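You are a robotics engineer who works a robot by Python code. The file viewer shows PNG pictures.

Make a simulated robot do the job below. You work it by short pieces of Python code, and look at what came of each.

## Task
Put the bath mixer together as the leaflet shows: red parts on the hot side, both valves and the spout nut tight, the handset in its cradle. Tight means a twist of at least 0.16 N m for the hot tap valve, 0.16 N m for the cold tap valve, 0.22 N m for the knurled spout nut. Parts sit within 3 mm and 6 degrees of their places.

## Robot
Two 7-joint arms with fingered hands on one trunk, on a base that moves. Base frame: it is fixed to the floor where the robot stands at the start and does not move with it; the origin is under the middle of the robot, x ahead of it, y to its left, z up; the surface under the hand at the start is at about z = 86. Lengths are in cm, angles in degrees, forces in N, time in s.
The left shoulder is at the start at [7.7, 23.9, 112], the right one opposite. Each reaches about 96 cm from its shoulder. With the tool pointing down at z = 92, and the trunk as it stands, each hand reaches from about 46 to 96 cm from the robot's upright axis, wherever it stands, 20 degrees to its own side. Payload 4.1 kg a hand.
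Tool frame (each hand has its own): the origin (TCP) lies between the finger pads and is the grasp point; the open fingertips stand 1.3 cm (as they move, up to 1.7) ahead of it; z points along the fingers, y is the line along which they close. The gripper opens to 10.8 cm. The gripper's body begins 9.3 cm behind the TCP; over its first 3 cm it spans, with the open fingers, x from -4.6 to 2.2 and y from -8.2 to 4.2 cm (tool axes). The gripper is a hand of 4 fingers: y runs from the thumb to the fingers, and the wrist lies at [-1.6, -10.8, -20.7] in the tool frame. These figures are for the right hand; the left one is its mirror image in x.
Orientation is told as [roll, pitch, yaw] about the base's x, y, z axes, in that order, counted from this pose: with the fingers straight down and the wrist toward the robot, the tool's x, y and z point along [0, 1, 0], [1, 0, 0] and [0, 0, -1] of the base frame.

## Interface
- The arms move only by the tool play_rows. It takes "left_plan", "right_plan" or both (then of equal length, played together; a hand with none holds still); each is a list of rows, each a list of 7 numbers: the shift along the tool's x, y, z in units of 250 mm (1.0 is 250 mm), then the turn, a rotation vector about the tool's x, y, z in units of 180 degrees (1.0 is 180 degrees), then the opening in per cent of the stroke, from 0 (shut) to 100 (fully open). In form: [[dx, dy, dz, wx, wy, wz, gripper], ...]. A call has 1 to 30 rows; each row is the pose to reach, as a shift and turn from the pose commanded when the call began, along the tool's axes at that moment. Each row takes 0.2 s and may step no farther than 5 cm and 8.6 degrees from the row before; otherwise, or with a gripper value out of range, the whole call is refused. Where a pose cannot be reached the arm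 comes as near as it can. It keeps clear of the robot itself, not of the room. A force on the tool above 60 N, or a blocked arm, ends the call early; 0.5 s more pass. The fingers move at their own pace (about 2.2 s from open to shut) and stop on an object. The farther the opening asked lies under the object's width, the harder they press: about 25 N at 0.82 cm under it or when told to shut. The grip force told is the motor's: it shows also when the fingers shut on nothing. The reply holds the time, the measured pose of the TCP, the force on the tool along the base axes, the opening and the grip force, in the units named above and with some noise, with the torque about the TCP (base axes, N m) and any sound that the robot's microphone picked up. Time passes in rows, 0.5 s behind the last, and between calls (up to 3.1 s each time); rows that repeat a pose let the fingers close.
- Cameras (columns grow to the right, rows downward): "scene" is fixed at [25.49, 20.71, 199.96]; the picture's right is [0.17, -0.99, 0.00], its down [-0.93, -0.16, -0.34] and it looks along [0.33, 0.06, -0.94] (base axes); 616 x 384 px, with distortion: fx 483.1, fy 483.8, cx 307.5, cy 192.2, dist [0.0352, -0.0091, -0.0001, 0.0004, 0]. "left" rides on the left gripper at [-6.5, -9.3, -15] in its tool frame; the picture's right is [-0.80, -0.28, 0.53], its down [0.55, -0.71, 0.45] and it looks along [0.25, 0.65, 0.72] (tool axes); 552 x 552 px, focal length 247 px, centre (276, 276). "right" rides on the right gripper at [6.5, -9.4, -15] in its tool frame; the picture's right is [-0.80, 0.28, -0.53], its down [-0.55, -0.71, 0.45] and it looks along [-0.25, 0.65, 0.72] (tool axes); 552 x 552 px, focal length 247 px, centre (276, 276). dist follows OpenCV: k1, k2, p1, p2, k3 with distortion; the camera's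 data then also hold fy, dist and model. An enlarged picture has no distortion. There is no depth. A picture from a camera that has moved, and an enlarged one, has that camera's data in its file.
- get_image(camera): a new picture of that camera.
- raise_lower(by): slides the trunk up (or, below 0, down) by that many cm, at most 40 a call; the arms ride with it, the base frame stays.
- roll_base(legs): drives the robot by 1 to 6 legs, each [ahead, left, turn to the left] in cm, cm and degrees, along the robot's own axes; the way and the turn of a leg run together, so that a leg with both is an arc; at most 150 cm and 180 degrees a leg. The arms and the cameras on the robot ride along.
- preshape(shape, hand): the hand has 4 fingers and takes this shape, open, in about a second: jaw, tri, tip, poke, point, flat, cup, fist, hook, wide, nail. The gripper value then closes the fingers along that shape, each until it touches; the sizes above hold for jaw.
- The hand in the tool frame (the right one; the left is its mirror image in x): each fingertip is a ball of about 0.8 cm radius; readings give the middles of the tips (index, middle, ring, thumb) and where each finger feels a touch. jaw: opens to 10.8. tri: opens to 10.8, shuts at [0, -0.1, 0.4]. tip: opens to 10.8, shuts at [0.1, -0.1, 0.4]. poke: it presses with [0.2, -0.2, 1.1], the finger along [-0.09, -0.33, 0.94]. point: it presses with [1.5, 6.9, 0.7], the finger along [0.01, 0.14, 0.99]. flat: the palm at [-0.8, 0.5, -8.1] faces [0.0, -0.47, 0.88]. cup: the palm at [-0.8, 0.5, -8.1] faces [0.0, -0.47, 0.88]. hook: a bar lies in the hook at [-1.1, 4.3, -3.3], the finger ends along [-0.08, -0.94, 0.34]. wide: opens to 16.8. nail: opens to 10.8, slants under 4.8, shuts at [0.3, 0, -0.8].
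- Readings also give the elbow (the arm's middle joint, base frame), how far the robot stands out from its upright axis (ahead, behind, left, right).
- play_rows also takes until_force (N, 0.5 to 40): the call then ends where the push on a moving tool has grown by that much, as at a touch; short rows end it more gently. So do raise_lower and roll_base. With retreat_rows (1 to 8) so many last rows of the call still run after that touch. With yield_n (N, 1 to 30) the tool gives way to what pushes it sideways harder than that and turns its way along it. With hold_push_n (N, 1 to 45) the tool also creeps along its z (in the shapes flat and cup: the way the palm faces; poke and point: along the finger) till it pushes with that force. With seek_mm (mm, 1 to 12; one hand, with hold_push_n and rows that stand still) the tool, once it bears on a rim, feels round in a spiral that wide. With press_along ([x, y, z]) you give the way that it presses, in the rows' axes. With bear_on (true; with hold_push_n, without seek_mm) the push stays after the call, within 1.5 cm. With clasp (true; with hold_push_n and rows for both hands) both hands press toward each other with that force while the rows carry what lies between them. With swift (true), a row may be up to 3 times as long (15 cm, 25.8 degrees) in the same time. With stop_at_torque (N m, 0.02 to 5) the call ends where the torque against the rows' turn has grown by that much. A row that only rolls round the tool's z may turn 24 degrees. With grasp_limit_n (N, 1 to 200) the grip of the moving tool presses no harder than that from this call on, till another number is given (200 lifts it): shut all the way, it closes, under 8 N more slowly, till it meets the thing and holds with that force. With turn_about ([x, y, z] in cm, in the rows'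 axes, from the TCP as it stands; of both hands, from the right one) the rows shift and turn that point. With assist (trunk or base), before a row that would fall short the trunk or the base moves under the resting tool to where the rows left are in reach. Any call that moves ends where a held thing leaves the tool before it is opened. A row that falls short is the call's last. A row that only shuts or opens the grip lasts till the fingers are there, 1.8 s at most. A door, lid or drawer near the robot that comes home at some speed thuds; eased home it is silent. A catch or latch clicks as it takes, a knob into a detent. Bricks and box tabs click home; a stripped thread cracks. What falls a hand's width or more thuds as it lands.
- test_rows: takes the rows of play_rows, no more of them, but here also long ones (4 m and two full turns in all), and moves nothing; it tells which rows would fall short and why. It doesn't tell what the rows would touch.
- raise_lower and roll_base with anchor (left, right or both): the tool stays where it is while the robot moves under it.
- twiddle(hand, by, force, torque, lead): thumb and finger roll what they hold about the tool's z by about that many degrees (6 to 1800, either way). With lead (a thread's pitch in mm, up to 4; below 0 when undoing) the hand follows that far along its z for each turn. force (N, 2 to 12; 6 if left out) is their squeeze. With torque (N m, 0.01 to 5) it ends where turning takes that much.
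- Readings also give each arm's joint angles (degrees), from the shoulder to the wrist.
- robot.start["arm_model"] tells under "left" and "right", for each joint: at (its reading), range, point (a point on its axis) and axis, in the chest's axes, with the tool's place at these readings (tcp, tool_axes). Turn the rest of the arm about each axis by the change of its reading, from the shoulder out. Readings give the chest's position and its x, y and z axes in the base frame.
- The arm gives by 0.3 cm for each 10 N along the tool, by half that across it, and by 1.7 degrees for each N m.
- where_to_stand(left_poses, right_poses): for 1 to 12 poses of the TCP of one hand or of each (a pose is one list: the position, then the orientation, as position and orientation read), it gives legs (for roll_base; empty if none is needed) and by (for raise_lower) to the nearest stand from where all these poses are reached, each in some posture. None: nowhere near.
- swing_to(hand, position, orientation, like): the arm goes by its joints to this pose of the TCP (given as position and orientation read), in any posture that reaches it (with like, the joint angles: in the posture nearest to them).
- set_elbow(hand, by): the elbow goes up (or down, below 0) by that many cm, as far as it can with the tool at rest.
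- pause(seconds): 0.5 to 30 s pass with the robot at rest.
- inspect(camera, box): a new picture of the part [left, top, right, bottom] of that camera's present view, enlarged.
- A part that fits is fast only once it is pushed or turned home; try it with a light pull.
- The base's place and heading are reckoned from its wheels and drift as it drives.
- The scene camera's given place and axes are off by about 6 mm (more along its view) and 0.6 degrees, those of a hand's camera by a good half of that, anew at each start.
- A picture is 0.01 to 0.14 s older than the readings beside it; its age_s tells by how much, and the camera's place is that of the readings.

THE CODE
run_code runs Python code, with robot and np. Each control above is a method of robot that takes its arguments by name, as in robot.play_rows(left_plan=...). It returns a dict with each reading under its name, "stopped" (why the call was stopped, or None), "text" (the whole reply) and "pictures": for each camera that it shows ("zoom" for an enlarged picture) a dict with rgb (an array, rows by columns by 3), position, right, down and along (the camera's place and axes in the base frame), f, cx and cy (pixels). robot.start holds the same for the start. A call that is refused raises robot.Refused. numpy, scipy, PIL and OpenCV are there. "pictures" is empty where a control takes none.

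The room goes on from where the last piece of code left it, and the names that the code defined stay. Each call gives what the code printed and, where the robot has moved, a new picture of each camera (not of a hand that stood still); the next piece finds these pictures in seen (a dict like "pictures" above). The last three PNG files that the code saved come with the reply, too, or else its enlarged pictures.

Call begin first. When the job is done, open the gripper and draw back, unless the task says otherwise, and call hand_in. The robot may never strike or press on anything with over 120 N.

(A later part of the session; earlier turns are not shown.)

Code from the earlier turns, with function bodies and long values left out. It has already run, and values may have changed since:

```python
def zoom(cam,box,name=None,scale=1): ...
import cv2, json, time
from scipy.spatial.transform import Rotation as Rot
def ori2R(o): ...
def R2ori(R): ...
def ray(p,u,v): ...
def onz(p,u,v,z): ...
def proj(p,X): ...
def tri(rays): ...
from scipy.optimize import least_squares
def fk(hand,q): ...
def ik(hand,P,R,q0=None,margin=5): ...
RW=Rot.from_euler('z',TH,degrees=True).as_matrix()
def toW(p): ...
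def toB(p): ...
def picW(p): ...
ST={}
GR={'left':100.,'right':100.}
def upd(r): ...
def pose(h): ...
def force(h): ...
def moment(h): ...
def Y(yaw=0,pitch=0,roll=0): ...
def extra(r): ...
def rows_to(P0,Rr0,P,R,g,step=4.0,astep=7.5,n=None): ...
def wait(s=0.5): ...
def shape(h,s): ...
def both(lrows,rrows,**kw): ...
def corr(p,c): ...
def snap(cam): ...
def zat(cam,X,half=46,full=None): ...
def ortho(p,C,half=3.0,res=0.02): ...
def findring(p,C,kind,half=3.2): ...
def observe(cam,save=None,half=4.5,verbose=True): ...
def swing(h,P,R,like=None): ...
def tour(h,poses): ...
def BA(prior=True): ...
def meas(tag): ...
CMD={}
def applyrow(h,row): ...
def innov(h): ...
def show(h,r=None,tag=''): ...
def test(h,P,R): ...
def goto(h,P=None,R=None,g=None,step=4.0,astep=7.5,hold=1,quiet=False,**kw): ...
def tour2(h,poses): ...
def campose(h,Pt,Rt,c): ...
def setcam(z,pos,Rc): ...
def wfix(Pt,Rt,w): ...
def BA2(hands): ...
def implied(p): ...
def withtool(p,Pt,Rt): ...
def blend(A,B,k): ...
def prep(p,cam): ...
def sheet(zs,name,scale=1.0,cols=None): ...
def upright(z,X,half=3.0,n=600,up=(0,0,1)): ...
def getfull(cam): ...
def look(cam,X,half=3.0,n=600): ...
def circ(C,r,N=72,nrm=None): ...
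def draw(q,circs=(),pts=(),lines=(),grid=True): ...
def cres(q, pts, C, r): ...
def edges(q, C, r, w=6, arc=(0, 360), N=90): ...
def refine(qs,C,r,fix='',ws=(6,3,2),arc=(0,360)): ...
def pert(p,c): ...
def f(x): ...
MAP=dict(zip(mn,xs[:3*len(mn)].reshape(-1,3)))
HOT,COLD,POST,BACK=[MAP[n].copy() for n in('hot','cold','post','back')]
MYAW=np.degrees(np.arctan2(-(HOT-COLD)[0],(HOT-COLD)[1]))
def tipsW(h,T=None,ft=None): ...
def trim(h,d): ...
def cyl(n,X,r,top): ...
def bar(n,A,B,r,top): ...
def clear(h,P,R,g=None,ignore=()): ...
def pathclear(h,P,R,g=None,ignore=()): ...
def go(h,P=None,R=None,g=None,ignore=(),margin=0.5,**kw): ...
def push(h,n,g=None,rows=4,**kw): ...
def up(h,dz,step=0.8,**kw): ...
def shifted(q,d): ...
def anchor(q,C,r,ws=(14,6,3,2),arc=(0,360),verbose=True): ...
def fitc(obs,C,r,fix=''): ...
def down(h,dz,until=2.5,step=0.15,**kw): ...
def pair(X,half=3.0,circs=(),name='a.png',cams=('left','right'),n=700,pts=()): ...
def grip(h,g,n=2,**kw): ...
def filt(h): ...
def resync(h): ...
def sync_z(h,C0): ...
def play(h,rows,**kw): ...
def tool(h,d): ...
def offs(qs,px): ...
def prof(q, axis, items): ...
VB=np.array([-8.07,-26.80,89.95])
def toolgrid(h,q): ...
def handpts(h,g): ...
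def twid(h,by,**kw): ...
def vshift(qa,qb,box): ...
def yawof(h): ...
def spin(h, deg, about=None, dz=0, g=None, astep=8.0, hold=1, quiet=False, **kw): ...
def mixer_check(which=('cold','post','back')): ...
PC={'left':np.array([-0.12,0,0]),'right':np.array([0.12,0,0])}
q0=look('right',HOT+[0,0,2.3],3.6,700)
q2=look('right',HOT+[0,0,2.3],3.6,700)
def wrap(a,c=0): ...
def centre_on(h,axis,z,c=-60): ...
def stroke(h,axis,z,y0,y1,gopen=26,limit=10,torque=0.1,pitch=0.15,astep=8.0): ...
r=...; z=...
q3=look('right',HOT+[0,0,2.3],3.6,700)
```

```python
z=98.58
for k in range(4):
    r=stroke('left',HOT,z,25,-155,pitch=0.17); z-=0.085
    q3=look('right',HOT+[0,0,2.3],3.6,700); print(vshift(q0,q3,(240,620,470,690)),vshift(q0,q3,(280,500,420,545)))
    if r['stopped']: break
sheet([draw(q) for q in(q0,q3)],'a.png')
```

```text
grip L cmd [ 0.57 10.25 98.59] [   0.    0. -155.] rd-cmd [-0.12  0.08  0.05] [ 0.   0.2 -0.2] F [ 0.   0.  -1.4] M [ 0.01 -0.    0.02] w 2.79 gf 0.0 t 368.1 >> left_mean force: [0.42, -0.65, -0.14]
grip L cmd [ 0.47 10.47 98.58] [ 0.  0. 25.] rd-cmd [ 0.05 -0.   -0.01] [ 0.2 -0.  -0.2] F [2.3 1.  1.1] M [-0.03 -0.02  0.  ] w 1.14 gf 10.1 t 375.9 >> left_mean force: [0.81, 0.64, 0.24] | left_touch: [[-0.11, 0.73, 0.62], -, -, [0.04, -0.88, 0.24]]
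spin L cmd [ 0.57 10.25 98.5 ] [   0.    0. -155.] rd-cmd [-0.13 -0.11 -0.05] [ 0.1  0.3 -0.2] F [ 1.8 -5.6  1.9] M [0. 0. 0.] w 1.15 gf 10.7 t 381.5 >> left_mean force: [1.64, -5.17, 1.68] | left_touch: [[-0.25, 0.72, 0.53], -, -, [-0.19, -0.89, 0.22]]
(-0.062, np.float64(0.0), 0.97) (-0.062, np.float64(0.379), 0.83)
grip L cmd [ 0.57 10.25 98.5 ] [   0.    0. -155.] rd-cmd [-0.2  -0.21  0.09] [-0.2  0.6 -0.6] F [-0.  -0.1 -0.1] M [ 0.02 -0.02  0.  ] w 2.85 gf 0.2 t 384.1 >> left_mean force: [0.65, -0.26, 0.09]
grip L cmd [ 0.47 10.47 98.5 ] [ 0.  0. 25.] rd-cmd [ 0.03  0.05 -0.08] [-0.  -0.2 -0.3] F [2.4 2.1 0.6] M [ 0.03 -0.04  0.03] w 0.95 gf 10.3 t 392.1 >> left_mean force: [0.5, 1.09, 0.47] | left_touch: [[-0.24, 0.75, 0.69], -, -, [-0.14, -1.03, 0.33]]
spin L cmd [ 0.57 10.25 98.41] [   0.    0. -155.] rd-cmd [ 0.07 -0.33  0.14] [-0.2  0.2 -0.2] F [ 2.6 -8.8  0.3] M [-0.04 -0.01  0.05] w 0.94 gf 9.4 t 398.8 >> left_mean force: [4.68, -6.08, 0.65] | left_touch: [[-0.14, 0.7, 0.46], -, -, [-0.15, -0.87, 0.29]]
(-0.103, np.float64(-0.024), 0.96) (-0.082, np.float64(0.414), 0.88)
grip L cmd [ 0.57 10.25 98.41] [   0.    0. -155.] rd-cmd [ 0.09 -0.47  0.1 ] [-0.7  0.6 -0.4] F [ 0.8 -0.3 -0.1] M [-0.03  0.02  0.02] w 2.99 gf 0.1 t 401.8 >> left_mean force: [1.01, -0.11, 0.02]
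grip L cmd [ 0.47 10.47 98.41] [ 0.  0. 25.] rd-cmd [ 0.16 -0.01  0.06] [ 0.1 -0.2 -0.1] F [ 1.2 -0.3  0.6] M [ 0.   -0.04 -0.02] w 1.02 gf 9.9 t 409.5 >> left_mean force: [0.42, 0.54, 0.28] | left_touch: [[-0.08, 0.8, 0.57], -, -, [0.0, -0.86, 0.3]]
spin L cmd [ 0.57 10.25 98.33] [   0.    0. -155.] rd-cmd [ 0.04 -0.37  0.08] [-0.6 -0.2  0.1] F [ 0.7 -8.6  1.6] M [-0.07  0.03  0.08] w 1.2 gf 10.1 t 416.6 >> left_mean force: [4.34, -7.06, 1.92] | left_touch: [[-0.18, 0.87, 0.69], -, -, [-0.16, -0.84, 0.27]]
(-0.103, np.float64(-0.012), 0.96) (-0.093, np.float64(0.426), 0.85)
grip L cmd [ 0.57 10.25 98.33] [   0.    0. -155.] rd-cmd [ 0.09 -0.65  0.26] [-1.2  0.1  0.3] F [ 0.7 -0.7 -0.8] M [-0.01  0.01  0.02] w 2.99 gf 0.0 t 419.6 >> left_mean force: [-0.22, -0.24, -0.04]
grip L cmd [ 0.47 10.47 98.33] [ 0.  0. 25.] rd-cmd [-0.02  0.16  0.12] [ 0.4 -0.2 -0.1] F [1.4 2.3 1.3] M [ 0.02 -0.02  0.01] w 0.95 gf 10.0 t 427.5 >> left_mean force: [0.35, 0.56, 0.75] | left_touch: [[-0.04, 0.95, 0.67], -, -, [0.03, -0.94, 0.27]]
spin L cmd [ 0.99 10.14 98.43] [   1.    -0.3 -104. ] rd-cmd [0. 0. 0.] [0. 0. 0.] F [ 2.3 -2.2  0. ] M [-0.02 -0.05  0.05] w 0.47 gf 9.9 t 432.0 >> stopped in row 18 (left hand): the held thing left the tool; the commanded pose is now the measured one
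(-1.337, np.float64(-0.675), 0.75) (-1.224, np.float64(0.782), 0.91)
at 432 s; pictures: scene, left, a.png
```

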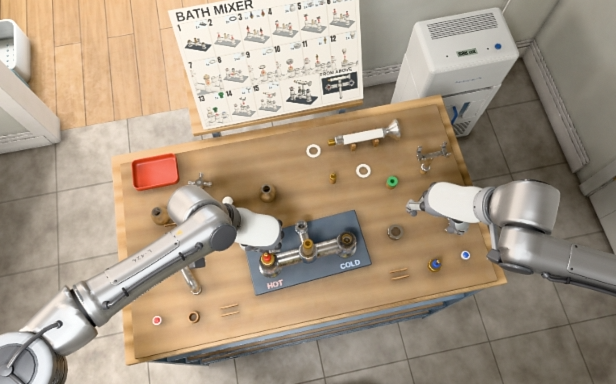

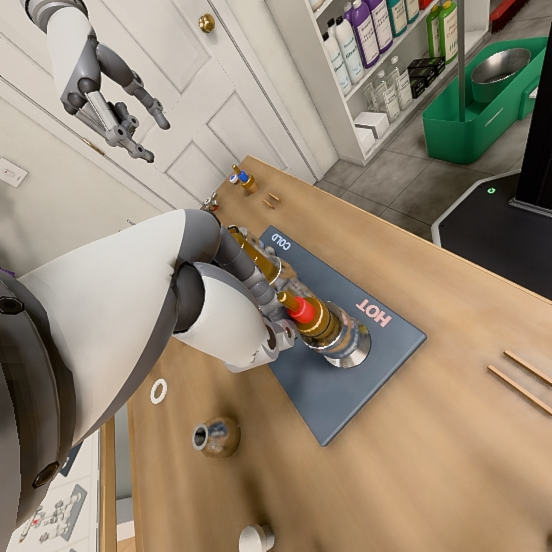

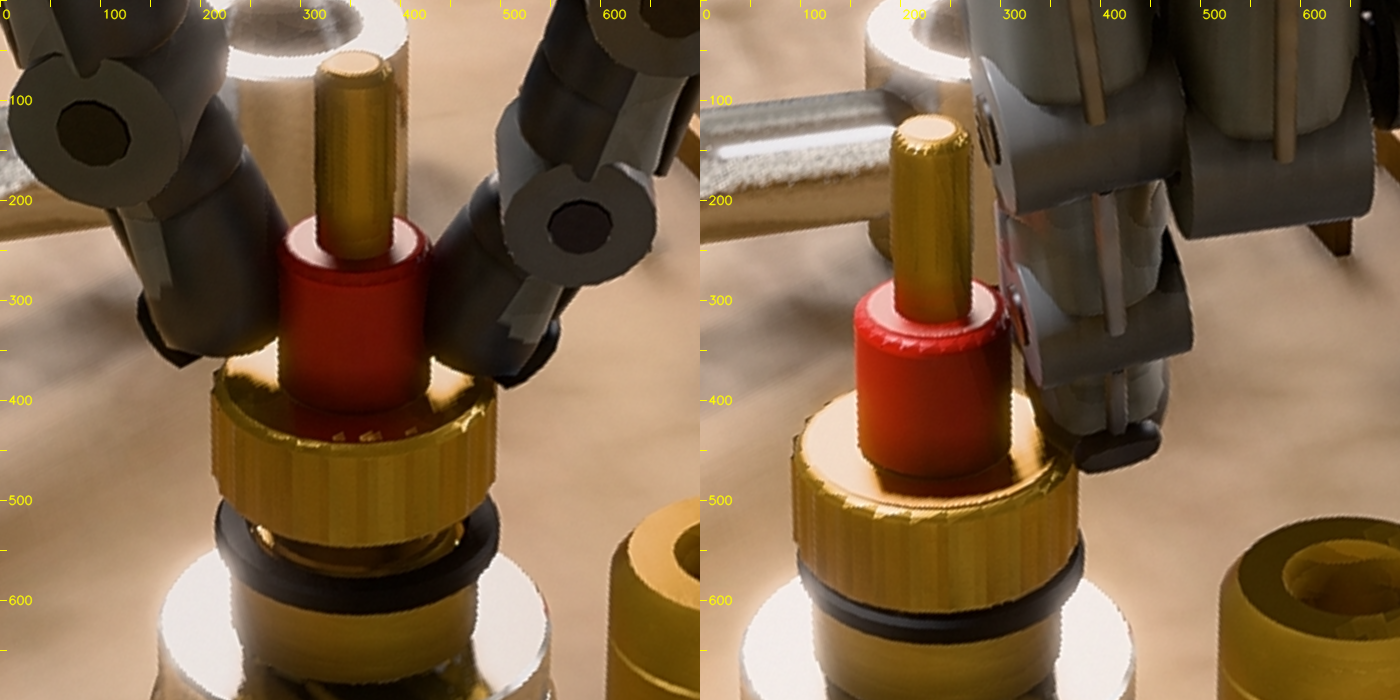

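```python
up('left',6,step=0.5,until_force=5)
grip('left',40,n=1)
go('left',[4,22,108],Y(-60),hold=1,quiet=True); go('left',[2,22,106],Y(-30),hold=2)
go('right',[5,-16,106],Y(35),hold=2); wait()
U={}
for h in('left','right','scene'):
    for n in('hot','cold','post','back'): U[h,n]=look(h,MAP[n]+[-0.6,0,0],3.2,500)
sheet([draw(U[h,n]) for n in('hot','cold') for h in('left','right','scene')],'a.png',1,3)
sheet([draw(U[h,n]) for n in('post','back') for h in('left','right','scene')],'b.png',1,3)
```

```text
L cmd [  0.92  10.19 104.34] [   1.    -0.3 -104. ] rd-cmd [-0.07  0.05 -0.09] [ 0.2  0.4 -0. ] F [-0.3 -0.5 -0.5] M [ 0.01 -0.03 -0.01] w 0.0 gf 9.7 t 435.3 
grip L cmd [  0.92  10.19 104.34] [   1.    -0.3 -104. ] rd-cmd [-0.08  0.04 -0.1 ] [ 0.2  0.4 -0. ] F [-0.6  0.8 -0.4] M [-0.    0.02  0.02] w 4.1 gf 0.0 t 436.5 >> left_mean force: [0.07, -0.03, -0.05]
 L cmd [  2.01  22.   105.98] [  0.   0. -30.] rd-cmd [ 0.03  0.   -0.06] [ 0.2  0.2 -0.1] F [-0.2 -0.3  0.3] M [0.01 0.02 0.  ] w 4.18 gf 0.0 t 440.6 >> left_mean force: [-0.2, 0.46, 0.33]
 R cmd [  5.   -16.   105.99] [-0.  0. 35.] rd-cmd [-0.03 -0.   -0.09] [-0.2 -0.   0. ] F [0.1 0.3 0.1] M [0.03 0.02 0.  ] w 6.47 gf 0.1 t 442.8 >> right_mean force: [0.07, 0.1, 0.1]
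at 443 s; pictures: scene, right, left, a.png, b.png
```

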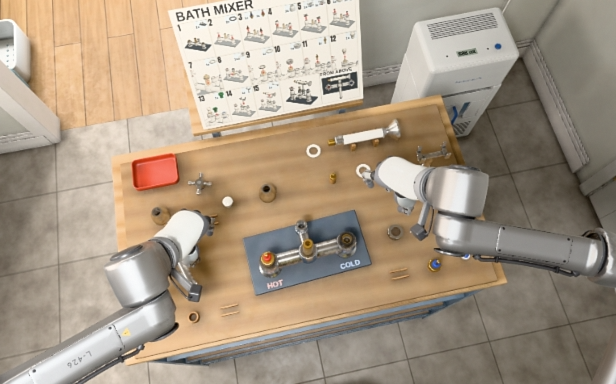

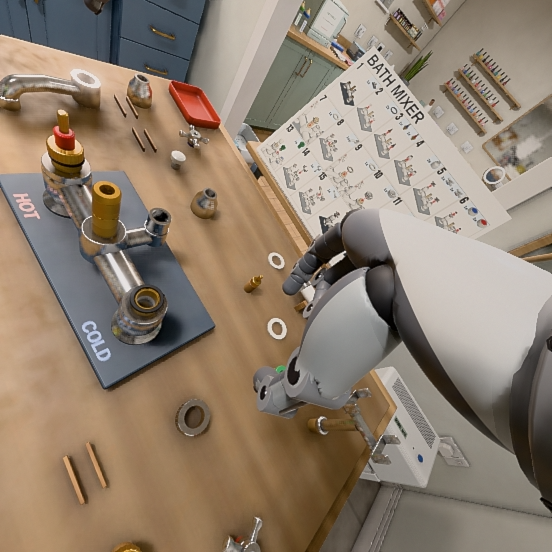

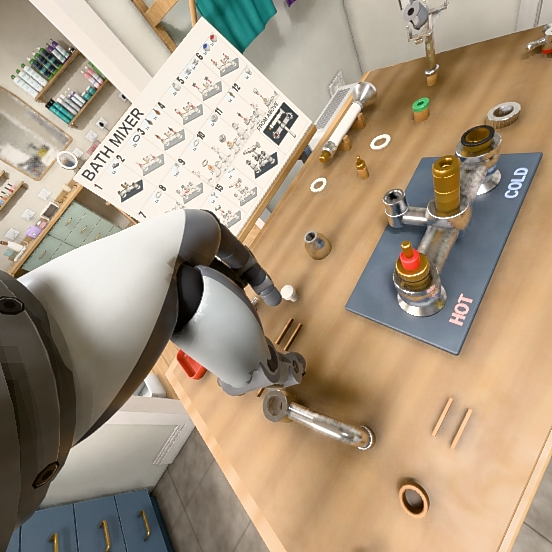

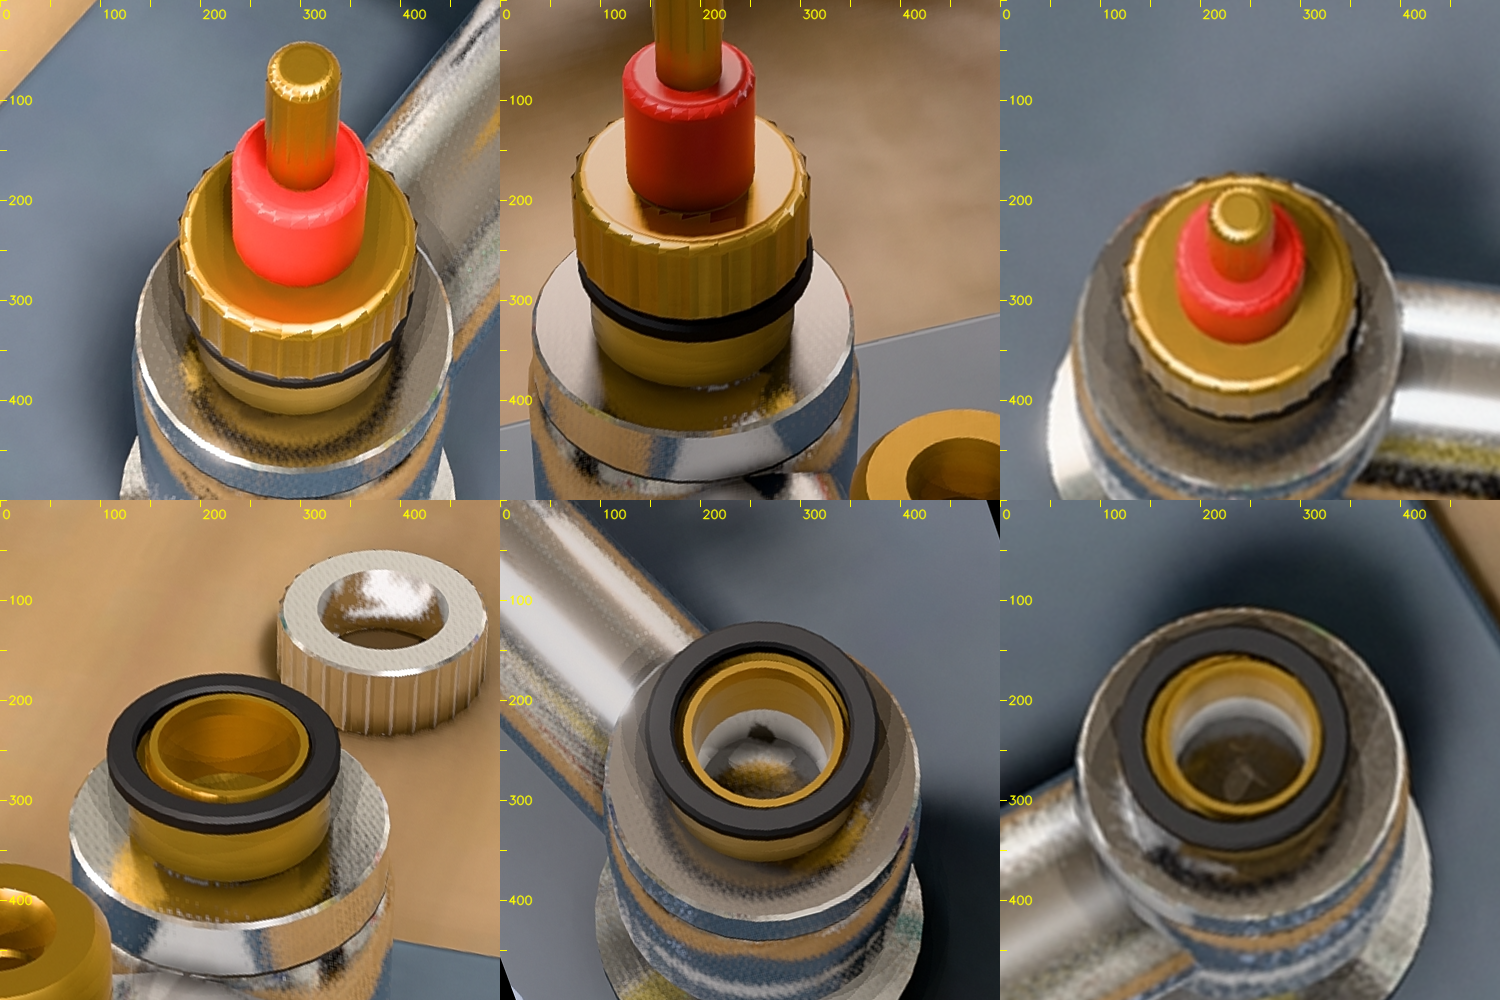

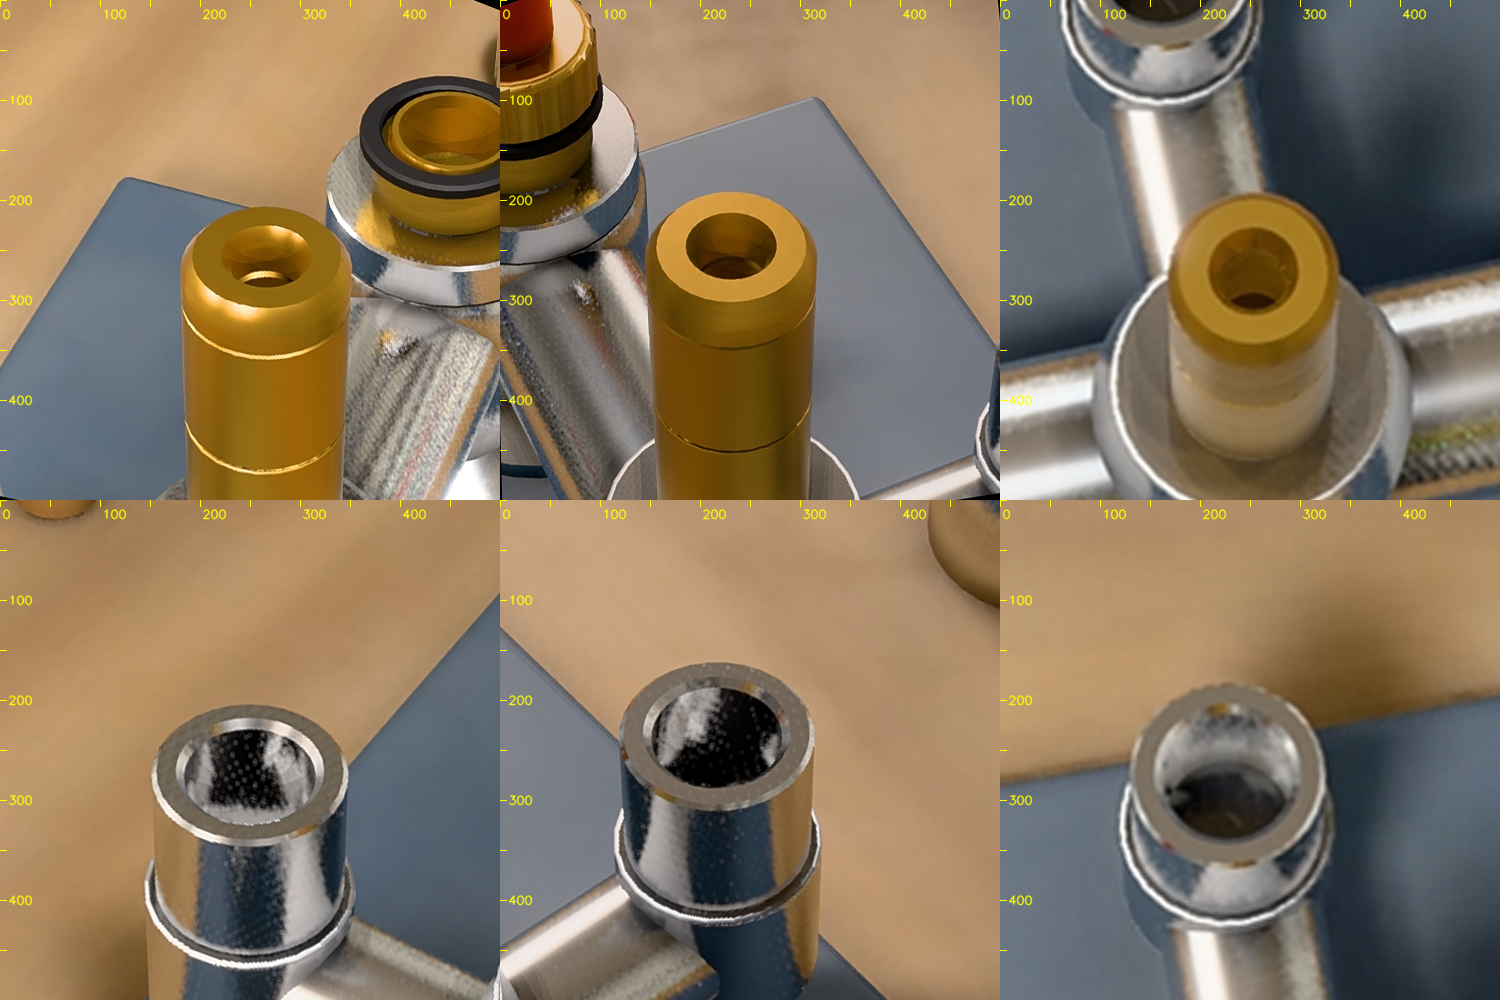

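```python
def rot2(a): a=np.radians(a); return np.array([[np.cos(a),-np.sin(a),0],[np.sin(a),np.cos(a),0],[0,0,1]])
O0=np.r_[MAP['post'][:2],0]
LOC={n:rot2(-MYAW)@(MAP[n]-O0) for n in('hot','cold','post','back')}; print(LOC)
cur={}
for n,uv,r0 in(('cold',(243,235),0.917),('post',(253.5,270),0.577),('back',(228,272),0.95)):
    q=U['scene',n]; C=onz(q,*uv,MAP[n][2]); C2,_,e=refine([q],C,r0,fix='zr',ws=(2,2)); cur[n]=C2; print(n,C,C2,round(e,4))
def fitpose(pairs,x0):
    s=least_squares(lambda x:np.concatenate([(rot2(x[2])@L+[x[0],x[1],0]-X)[:2] for L,X in pairs]),x0,method='lm'); return s.x,np.abs(s.fun).max()
MX,e=fitpose([(LOC[n],cur[n]) for n in cur],[0,1,0]); print('mixer',MX,e)
def mx(L): return rot2(MX[2])@np.array(L,float)+[MX[0],MX[1],0]
def setmixer():
    global HOT,COLD,POST,BACK
    HOT,COLD,POST,BACK=[mx(LOC[n]) for n in('hot','cold','post','back')]
    for n,X in(('hot',HOT),('cold',COLD),('post',POST),('back',BACK)): cyl(n,X,*TOP[n])
    bar('body',HOT,COLD,2.0,94.8)
TOP={'hot':(2.2,100.6),'cold':(2.2,95.9),'post':(1.1,100.8),'back':(1.35,95.7)}
setmixer(); print(HOT,COLD,POST,BACK)
print('hot stem',tri([ray(U['scene','hot'],238,212),ray(U['left','hot'],304,64)]))
def orthoM(q,L,half=3.2,res=0.02):
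    n=int(2*half/res); g=(np.arange(n)-(n-1)/2)*res; A,B=np.meshgrid(-g,-g,indexing='ij')
    X=(np.stack([L[0]+A,L[1]+B,np.full_like(A,L[2])],-1))@rot2(MX[2]).T+[MX[0],MX[1],0]
    uv=proj(q,X).astype(np.float32); return cv2.remap(q['rgb'],uv[...,0],uv[...,1],cv2.INTER_CUBIC)
MARK={'H':np.array([-5.0,9.0,87.9]),'C':np.array([-5.0,-9.0,87.9])}; TPL={}
for k,L in MARK.items(): TPL[k]=orthoM(look('scene',mx(L),4.5,700),L)
sheet([TPL['H'],TPL['C']],'a.png',1.5)
```

```text
{'hot': array([ 0.  ,  9.02, 95.84]), 'cold': array([ 0.  , -9.  , 95.81]), 'post': array([  0.  ,   0.  , 100.79]), 'back': array([ 5.81, -0.  , 95.65])}
cold [ 0.32 -7.68 95.81] [ 0.33 -7.65 95.81] 0.005
post [ -0.26   1.33 100.79] [ -0.27   1.34 100.79] 0.0002
back [ 5.56  1.71 95.65] [ 5.55  1.72 95.65] 0.0106
mixer [-0.26  1.34  3.74] 0.012209372017237818
[-0.85 10.34 95.84] [ 0.33 -7.64 95.81] [ -0.26   1.34 100.79] [ 5.54  1.72 95.65]
hot stem (array([ -0.85,  10.35, 100.76]), [0.009782093622752843, 0.009782093622757414])
at 443 s; pictures: a.png
```

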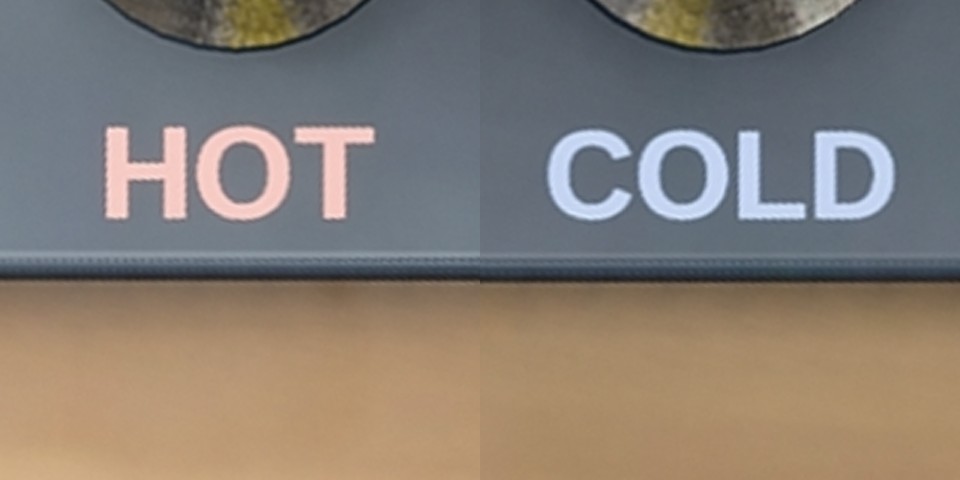

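```python
def reloc(apply=True):
    global MX
    pairs=[]
    for k,L in MARK.items():
        im=orthoM(look('scene',mx(L),4.5,700),L)
        g=lambda a:cv2.GaussianBlur(a.max(-1).astype(np.float32),(0,0),1.5)
        t=g(TPL[k])[72:162,35:285]; m=cv2.matchTemplate(g(im),t,cv2.TM_CCOEFF_NORMED); _,sc,_,(u,v)=cv2.minMaxLoc(m)
        if sc<0.8: print('  mark',k,'hidden',round(sc,2)); continue
        du=dv=0
        if 0<u<m.shape[1]-1 and 0<v<m.shape[0]-1:
            du=(m[v,u-1]-m[v,u+1])/(2*(m[v,u-1]-2*m[v,u]+m[v,u+1])); dv=(m[v-1,u]-m[v+1,u])/(2*(m[v-1,u]-2*m[v,u]+m[v+1,u]))
        d=np.array([-(v+dv-72)*0.02,-(u+du-35)*0.02,0]); print('  mark',k,'moved',d[:2].round(3).tolist(),round(sc,2)); pairs.append((L,mx(L+d)))
    if len(pairs)==2 and apply:
        MX,e=fitpose(pairs,MX); setmixer(); print('  mixer',MX.round(3).tolist())
reloc()
for s_ in('tri','jaw'):
    shape('left',s_)
    for g in(45,35,27,20):
        r=play('left',[[0,0,0,0,0,0,g]]*2); print(s_,g,r['left_grip_width'],r['left_fingertips'])
```

```text
mark H moved [-0.0, -0.0] 1.0
  mark C moved [-0.0, -0.0] 1.0
  mixer [-0.26, 1.338, 3.74]
tri 45 4.86 [[-0.88, 3.02, 0.39], [0.86, 3.17, 0.38], [2.67, -0.76, -5.86], [0.3, -3.34, 0.36]]
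tri 35 3.76 [[-0.88, 2.66, 0.4], [0.99, 2.68, 0.42], [2.78, -0.72, -6.02], [0.14, -2.68, 0.32]]
tri 27 2.68 [[-0.87, 2.25, 0.46], [0.94, 2.23, 0.38], [2.73, -0.79, -6.05], [0.06, -2.14, 0.28]]
tri 20 2.11 [[-0.98, 1.86, 0.35], [0.89, 1.94, 0.36], [2.73, -0.79, -6.05], [0.06, -1.92, 0.27]]
jaw 45 4.74 [[-0.91, 3.17, 0.51], [0.9, 3.23, 0.43], [2.76, 3.29, 0.07], [0.27, -3.19, 0.3]]
jaw 35 3.82 [[-0.89, 2.72, 0.42], [0.89, 2.75, 0.43], [2.8, 2.85, -0.05], [0.14, -2.78, 0.26]]
jaw 27 3.02 [[-0.76, 2.16, 0.36], [0.97, 2.32, 0.46], [2.67, 2.24, 0.03], [0.03, -2.2, 0.3]]
jaw 20 2.12 [[-0.88, 1.96, 0.48], [1.03, 1.85, 0.34], [2.7, 1.89, -0.05], [0.16, -1.88, 0.23]]
at 456 s; pictures: scene, left, 867_zoom.png, 868_zoom.png
```

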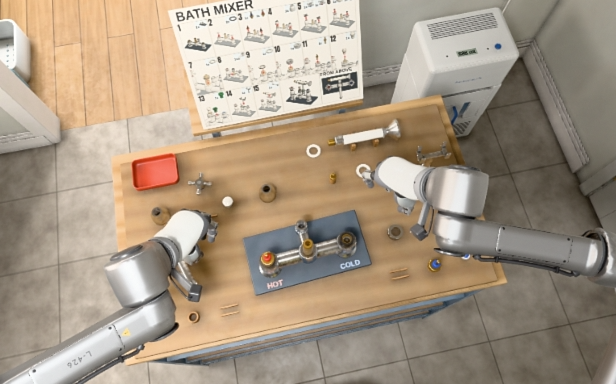

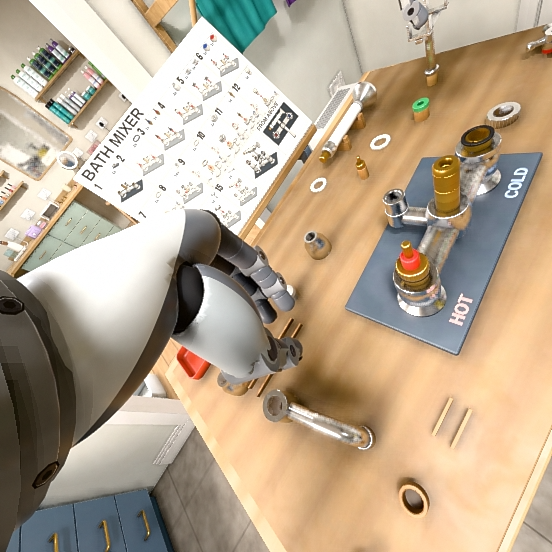

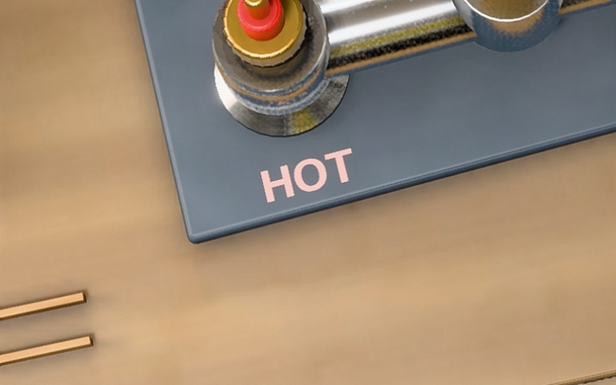

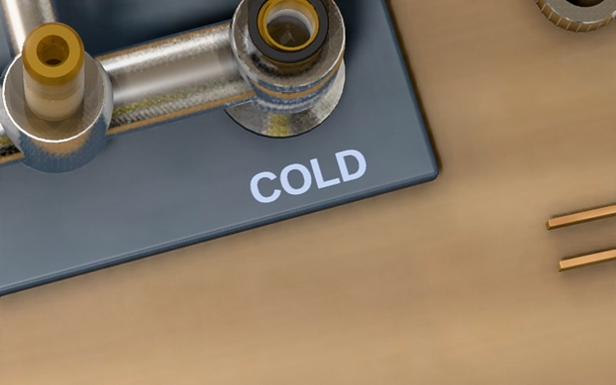

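```python
_hp=handpts
def handpts(h,g):
    X,r,t=_hp(h,g)
    if ST[h+'_shape']=='tri':
        sx=-1 if h=='left' else 1
        keep=[i for i in range(len(X)) if not(t[i] in('fing','fing2') and abs(X[i,0]*sx+2.8)<0.01)]
        X,r,t=X[keep].copy(),r[keep],[t[i] for i in keep]
        for i in range(len(X)):
            if t[i] in('index','index1'): X[i,0]=0.9*sx
        add=np.array([[-2.8*sx,y,-3.9] for y in(0.2,1.2,2.2,3.2)]); X=np.vstack([X,add]); r=np.r_[r,[0.85]*4]; t=t+['ring']*4
    return X,r,t
shape('left','tri'); grip('left',42,n=1)
TRI={'left':np.array([0.03,0.08,0]),'right':np.array([-0.03,0.08,0])}
R=Y(-10); P=np.r_[HOT[:2],104]-R@TRI['left']
go('left',P,R,ignore=('hot',),hold=1)
goto('left',P-[0,0,4.5],step=1.5,hold=1,quiet=True)
down('left',2.55,step=0.4)
qs=pair(HOT+[0,0,1.2],4,n=700)
```

```text
grip L cmd [  2.01  22.   105.98] [  0.   0. -30.] rd-cmd [0.04 0.13 0.02] [ 0.2  0.2 -0.2] F [0.4 0.5 0.2] M [0. 0. 0.] w 4.67 gf 0.1 t 458.5 >> left_mean force: [-0.17, 0.0, -0.17]
 L cmd [ -0.94  10.36 104.  ] [ -0.   0. -10.] rd-cmd [-0.04  0.11 -0.02] [-0.1  0.2 -0.1] F [ 0.4  0.2 -0.2] M [-0.03  0.    0.  ] w 4.45 gf 0.1 t 460.0 
down L cmd [-0.93 10.33 96.92] [ -0.   0. -10.] rd-cmd [-0.1   0.   -0.08] [-0.1  0.2 -0.2] F [-0.2  0.8  0.7] M [-0.01  0.    0.01] w 4.45 gf 0.0 t 463.0 >> left_mean force: [0.03, -0.3, -0.09]
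at 463 s; pictures: scene, left, a.png
```

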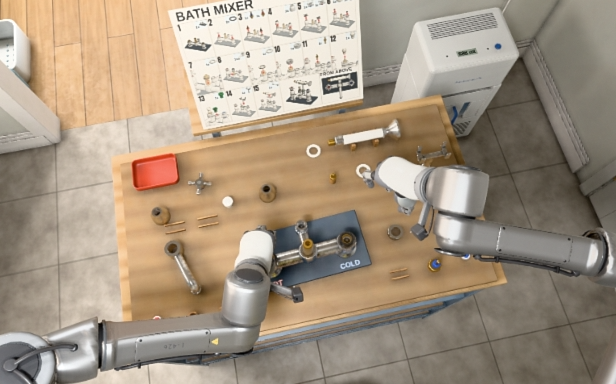

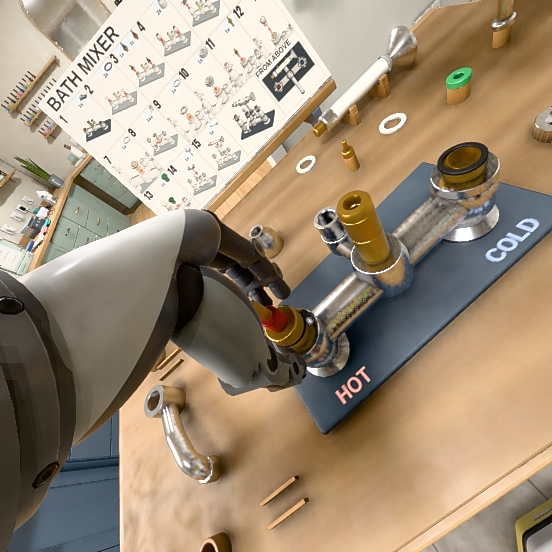

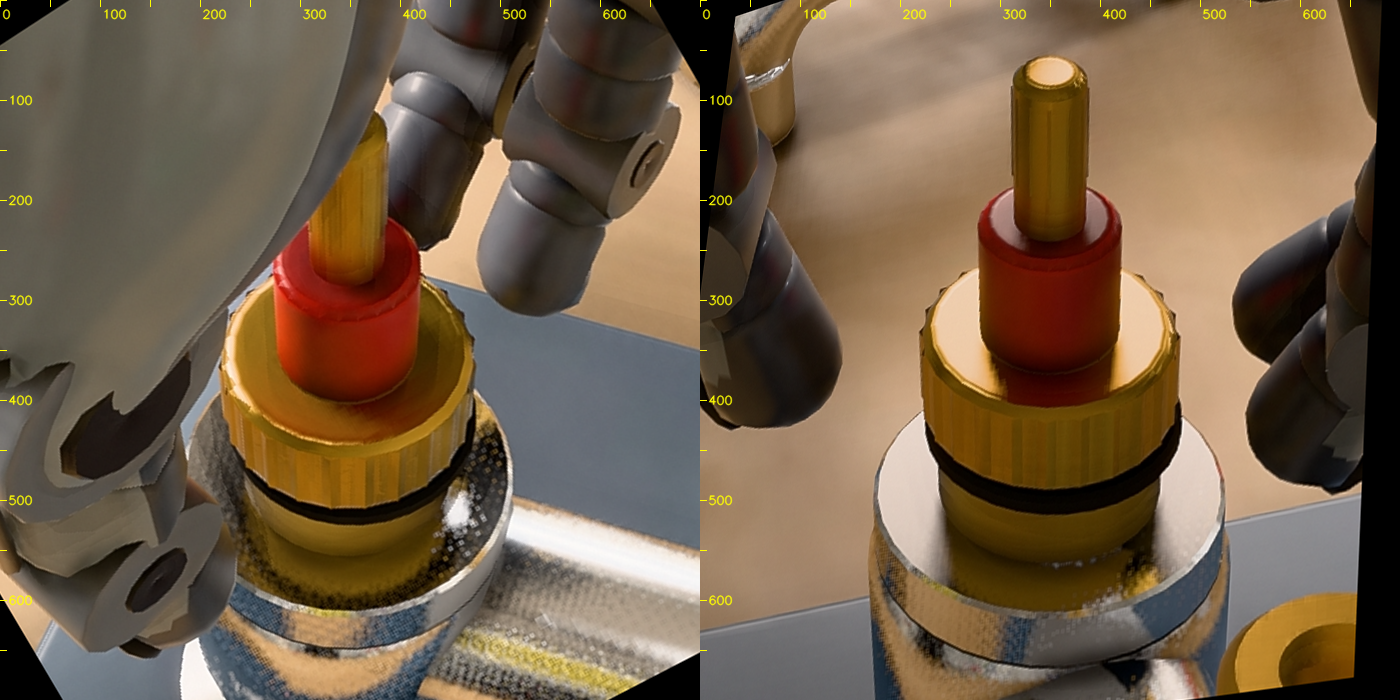

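```python
def wrench(h,n=4):
    F=[];Mo=[]
    for i in range(n):
        r=wait(0.5); F.append(RW.T@np.array(r.get(h+'_mean force',r[h+'_force']))); Mo.append(moment(h))
    return np.mean(F,0),np.mean(Mo,0)
def axis_torque(h,axis,n=4):
    F,Mo=wrench(h,n); d=(CMD[h][0]-axis)/100
    return F,Mo[2]+d[0]*F[1]-d[1]*F[0]
grip('left',0,n=2,grasp_limit_n=12)
grip('left',0,n=2,grasp_limit_n=200)
print(axis_torque('left',HOT))
qa=look('right',HOT+[0,0,0.8],2.2,700)
for k in range(4):
    r=spin('left',-5,about=HOT,astep=1.25,hold=1,stop_at_torque=0.25,quiet=True)
    F,T=axis_torque('left',HOT); print(k,'yaw',round(yawof('left'),1),'F',F,'T',round(T,3))
    if r['stopped'] or T>0.22 or np.linalg.norm(F[:2])>6: break
qb=look('right',HOT+[0,0,0.8],2.2,700); sheet([draw(qa),draw(qb)],'a.png')
```

```text
grip L cmd [-0.93 10.33 96.92] [ -0.   0. -10.] rd-cmd [-0.08  0.03 -0.07] [-0.1  0.2 -0.2] F [ 0.9 -0.   0.5] M [ 0.04 -0.03  0.01] w 1.98 gf 8.3 t 464.9 >> left_mean force: [0.65, 0.24, 0.05] | left_touch: [[-0.8, 1.22, 0.52], [0.61, 1.41, 0.44], -, [-0.05, -1.3, 0.32]]
grip L cmd [-0.93 10.33 96.92] [ -0.   0. -10.] rd-cmd [-0.08  0.04 -0.08] [-0.2  0.2 -0.2] F [0.5 1.1 0.1] M [ 0.02 -0.02  0.01] w 1.83 gf 18.0 t 465.8 >> left_mean force: [0.77, 1.29, 0.06] | left_touch: [[-0.75, 1.41, 0.44], [0.63, 1.42, 0.35], -, [-0.04, -1.28, 0.27]]
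(array([ 0.92,  1.15, -0.13]), np.float64(0.014196635033120502))
0 yaw -15.0 F [-0.97  0.23  0.07] T 0.172
1 yaw -20.0 F [-0.74  0.29 -0.03] T 0.215
2 yaw -25.0 F [-0.42 -0.03  0.28] T 0.28
at 479 s; pictures: scene, left, a.png
```

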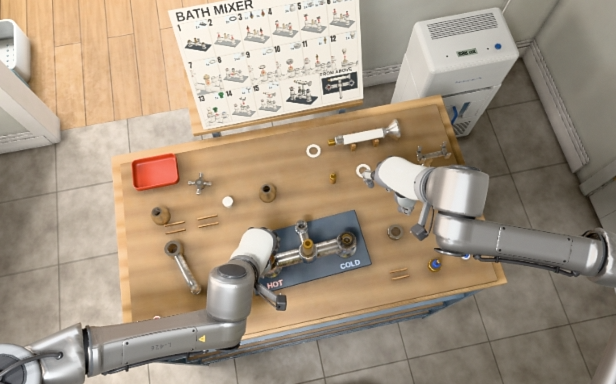

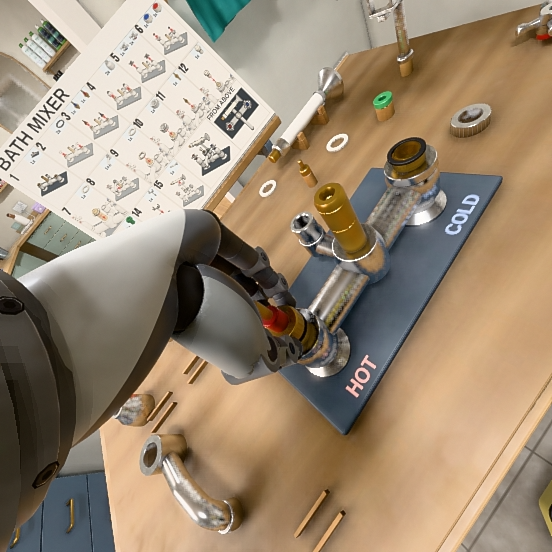

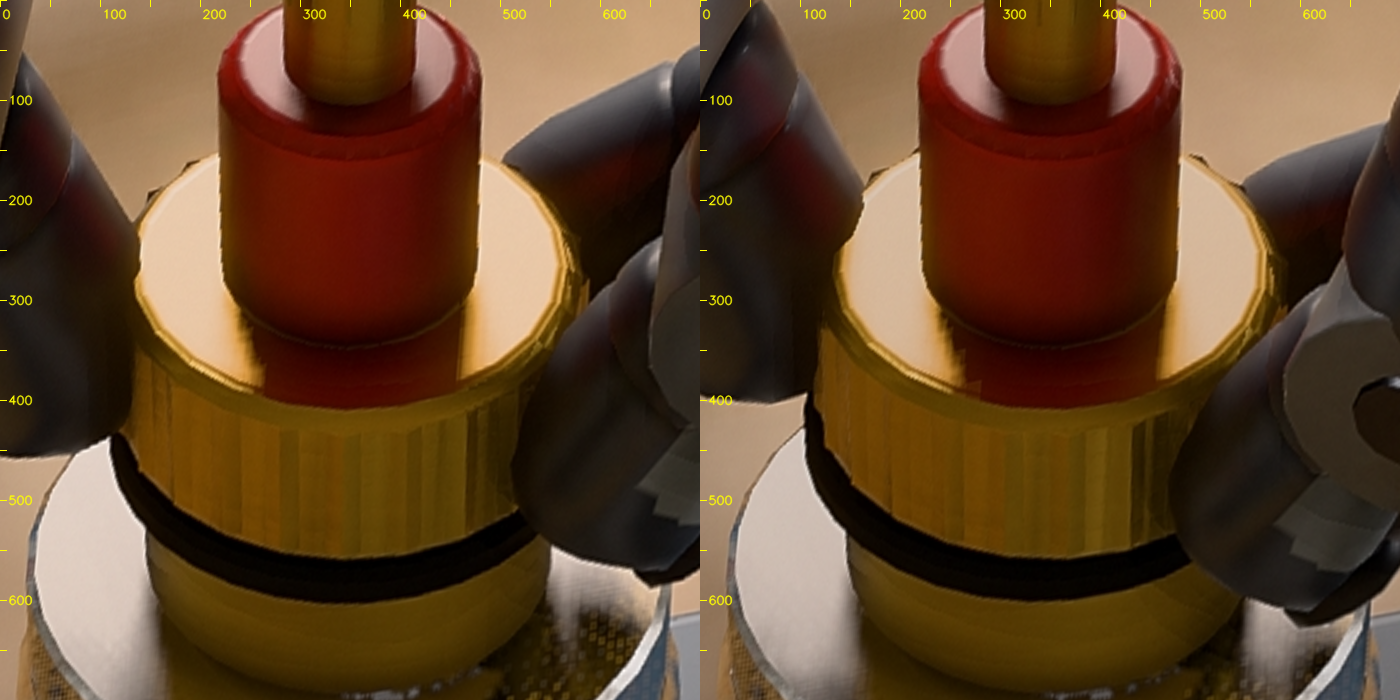

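```python
print(axis_torque('left',HOT,6))
grip('left',42,n=2)
up('left',8,step=1.5,until_force=5)
go('left',[4,17,106],Y(-55),hold=1)
reloc()
shape('right','tip'); grip('right',28,n=1)
print(clear('right',[VB[0],VB[1],91.4],Y(20),28,ignore=('vblue',)))
go('right',np.r_[VB[:2],104]-Y(20)@PC['right'],Y(20))
go('right',np.r_[VB[:2],95.0]-Y(20)@PC['right'],step=2,hold=2,ignore=('vblue',)); wait()
qs=pair(VB+[0,0,2.5],4,[(VB,1.43),(VB+[0,0,3.68],0.3)],pts=[CMD['right'][0]])
```

```text
(array([-0.41,  0.15, -0.02]), np.float64(0.2765689495602515))
grip L cmd [-0.93 10.35 96.92] [ -0.   0. -25.] rd-cmd [-0.08  0.11  0.15] [0.1 0.2 0. ] F [ 0.9 -0.1 -0.6] M [-0.02 -0.03  0.01] w 4.58 gf 0.0 t 483.7 >> left_mean force: [0.24, 0.42, 0.09]
 L cmd [ -0.93  10.35 104.91] [ -0.   0. -25.] rd-cmd [-0.02 -0.   -0.02] [0.1 0.2 0. ] F [ 0.7 -0.5  0. ] M [-0.02  0.02  0.01] w 4.56 gf 0.1 t 487.3 
 L cmd [  4.01  17.01 106.  ] [ -0.   0. -55.] rd-cmd [ 0.05  0.06 -0.02] [-0.1  0.3  0. ] F [ 0.   0.1 -0.1] M [-0.04 -0.    0.  ] w 4.56 gf 0.1 t 489.2 
  mark H moved [0.002, -0.002] 1.0
  mark C moved [-0.003, -0.002] 1.0
  mixer [-0.26, 1.335, 3.725]
grip R cmd [  5.   -16.   105.99] [-0.  0. 35.] rd-cmd [ 0.01 -0.1  -0.11] [-0.2 -0.   0. ] F [ 0.9  0.2 -0.1] M [0.04 0.02 0.  ] w 3.04 gf 0.0 t 492.4 >> right_mean force: [0.01, 0.02, 0.01]
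[(5.28, 'crossR', 'ring'), (6.3, 'capB', 'thumb'), (6.54, 'nut', 'index1')]
 R cmd [ -8.03 -26.92 103.98] [-0.  0. 20.] rd-cmd [-0.03 -0.13 -0.1 ] [-0.1  0.3  0.2] F [-0.7 -0.8 -0.1] M [0.03 0.03 0.02] w 3.08 gf 0.2 t 495.3 
 R cmd [ -8.02 -26.92  95.  ] [-0.  0. 20.] rd-cmd [ 0.1  -0.1  -0.02] [-0.1  0.1  0.3] F [-0.6  0.   0.7] M [-0.01 -0.01  0.01] w 3.08 gf 0.1 t 496.8 >> right_mean force: [1.13, -0.01, -0.29]
at 497 s; pictures: scene, right, left, a.png
```

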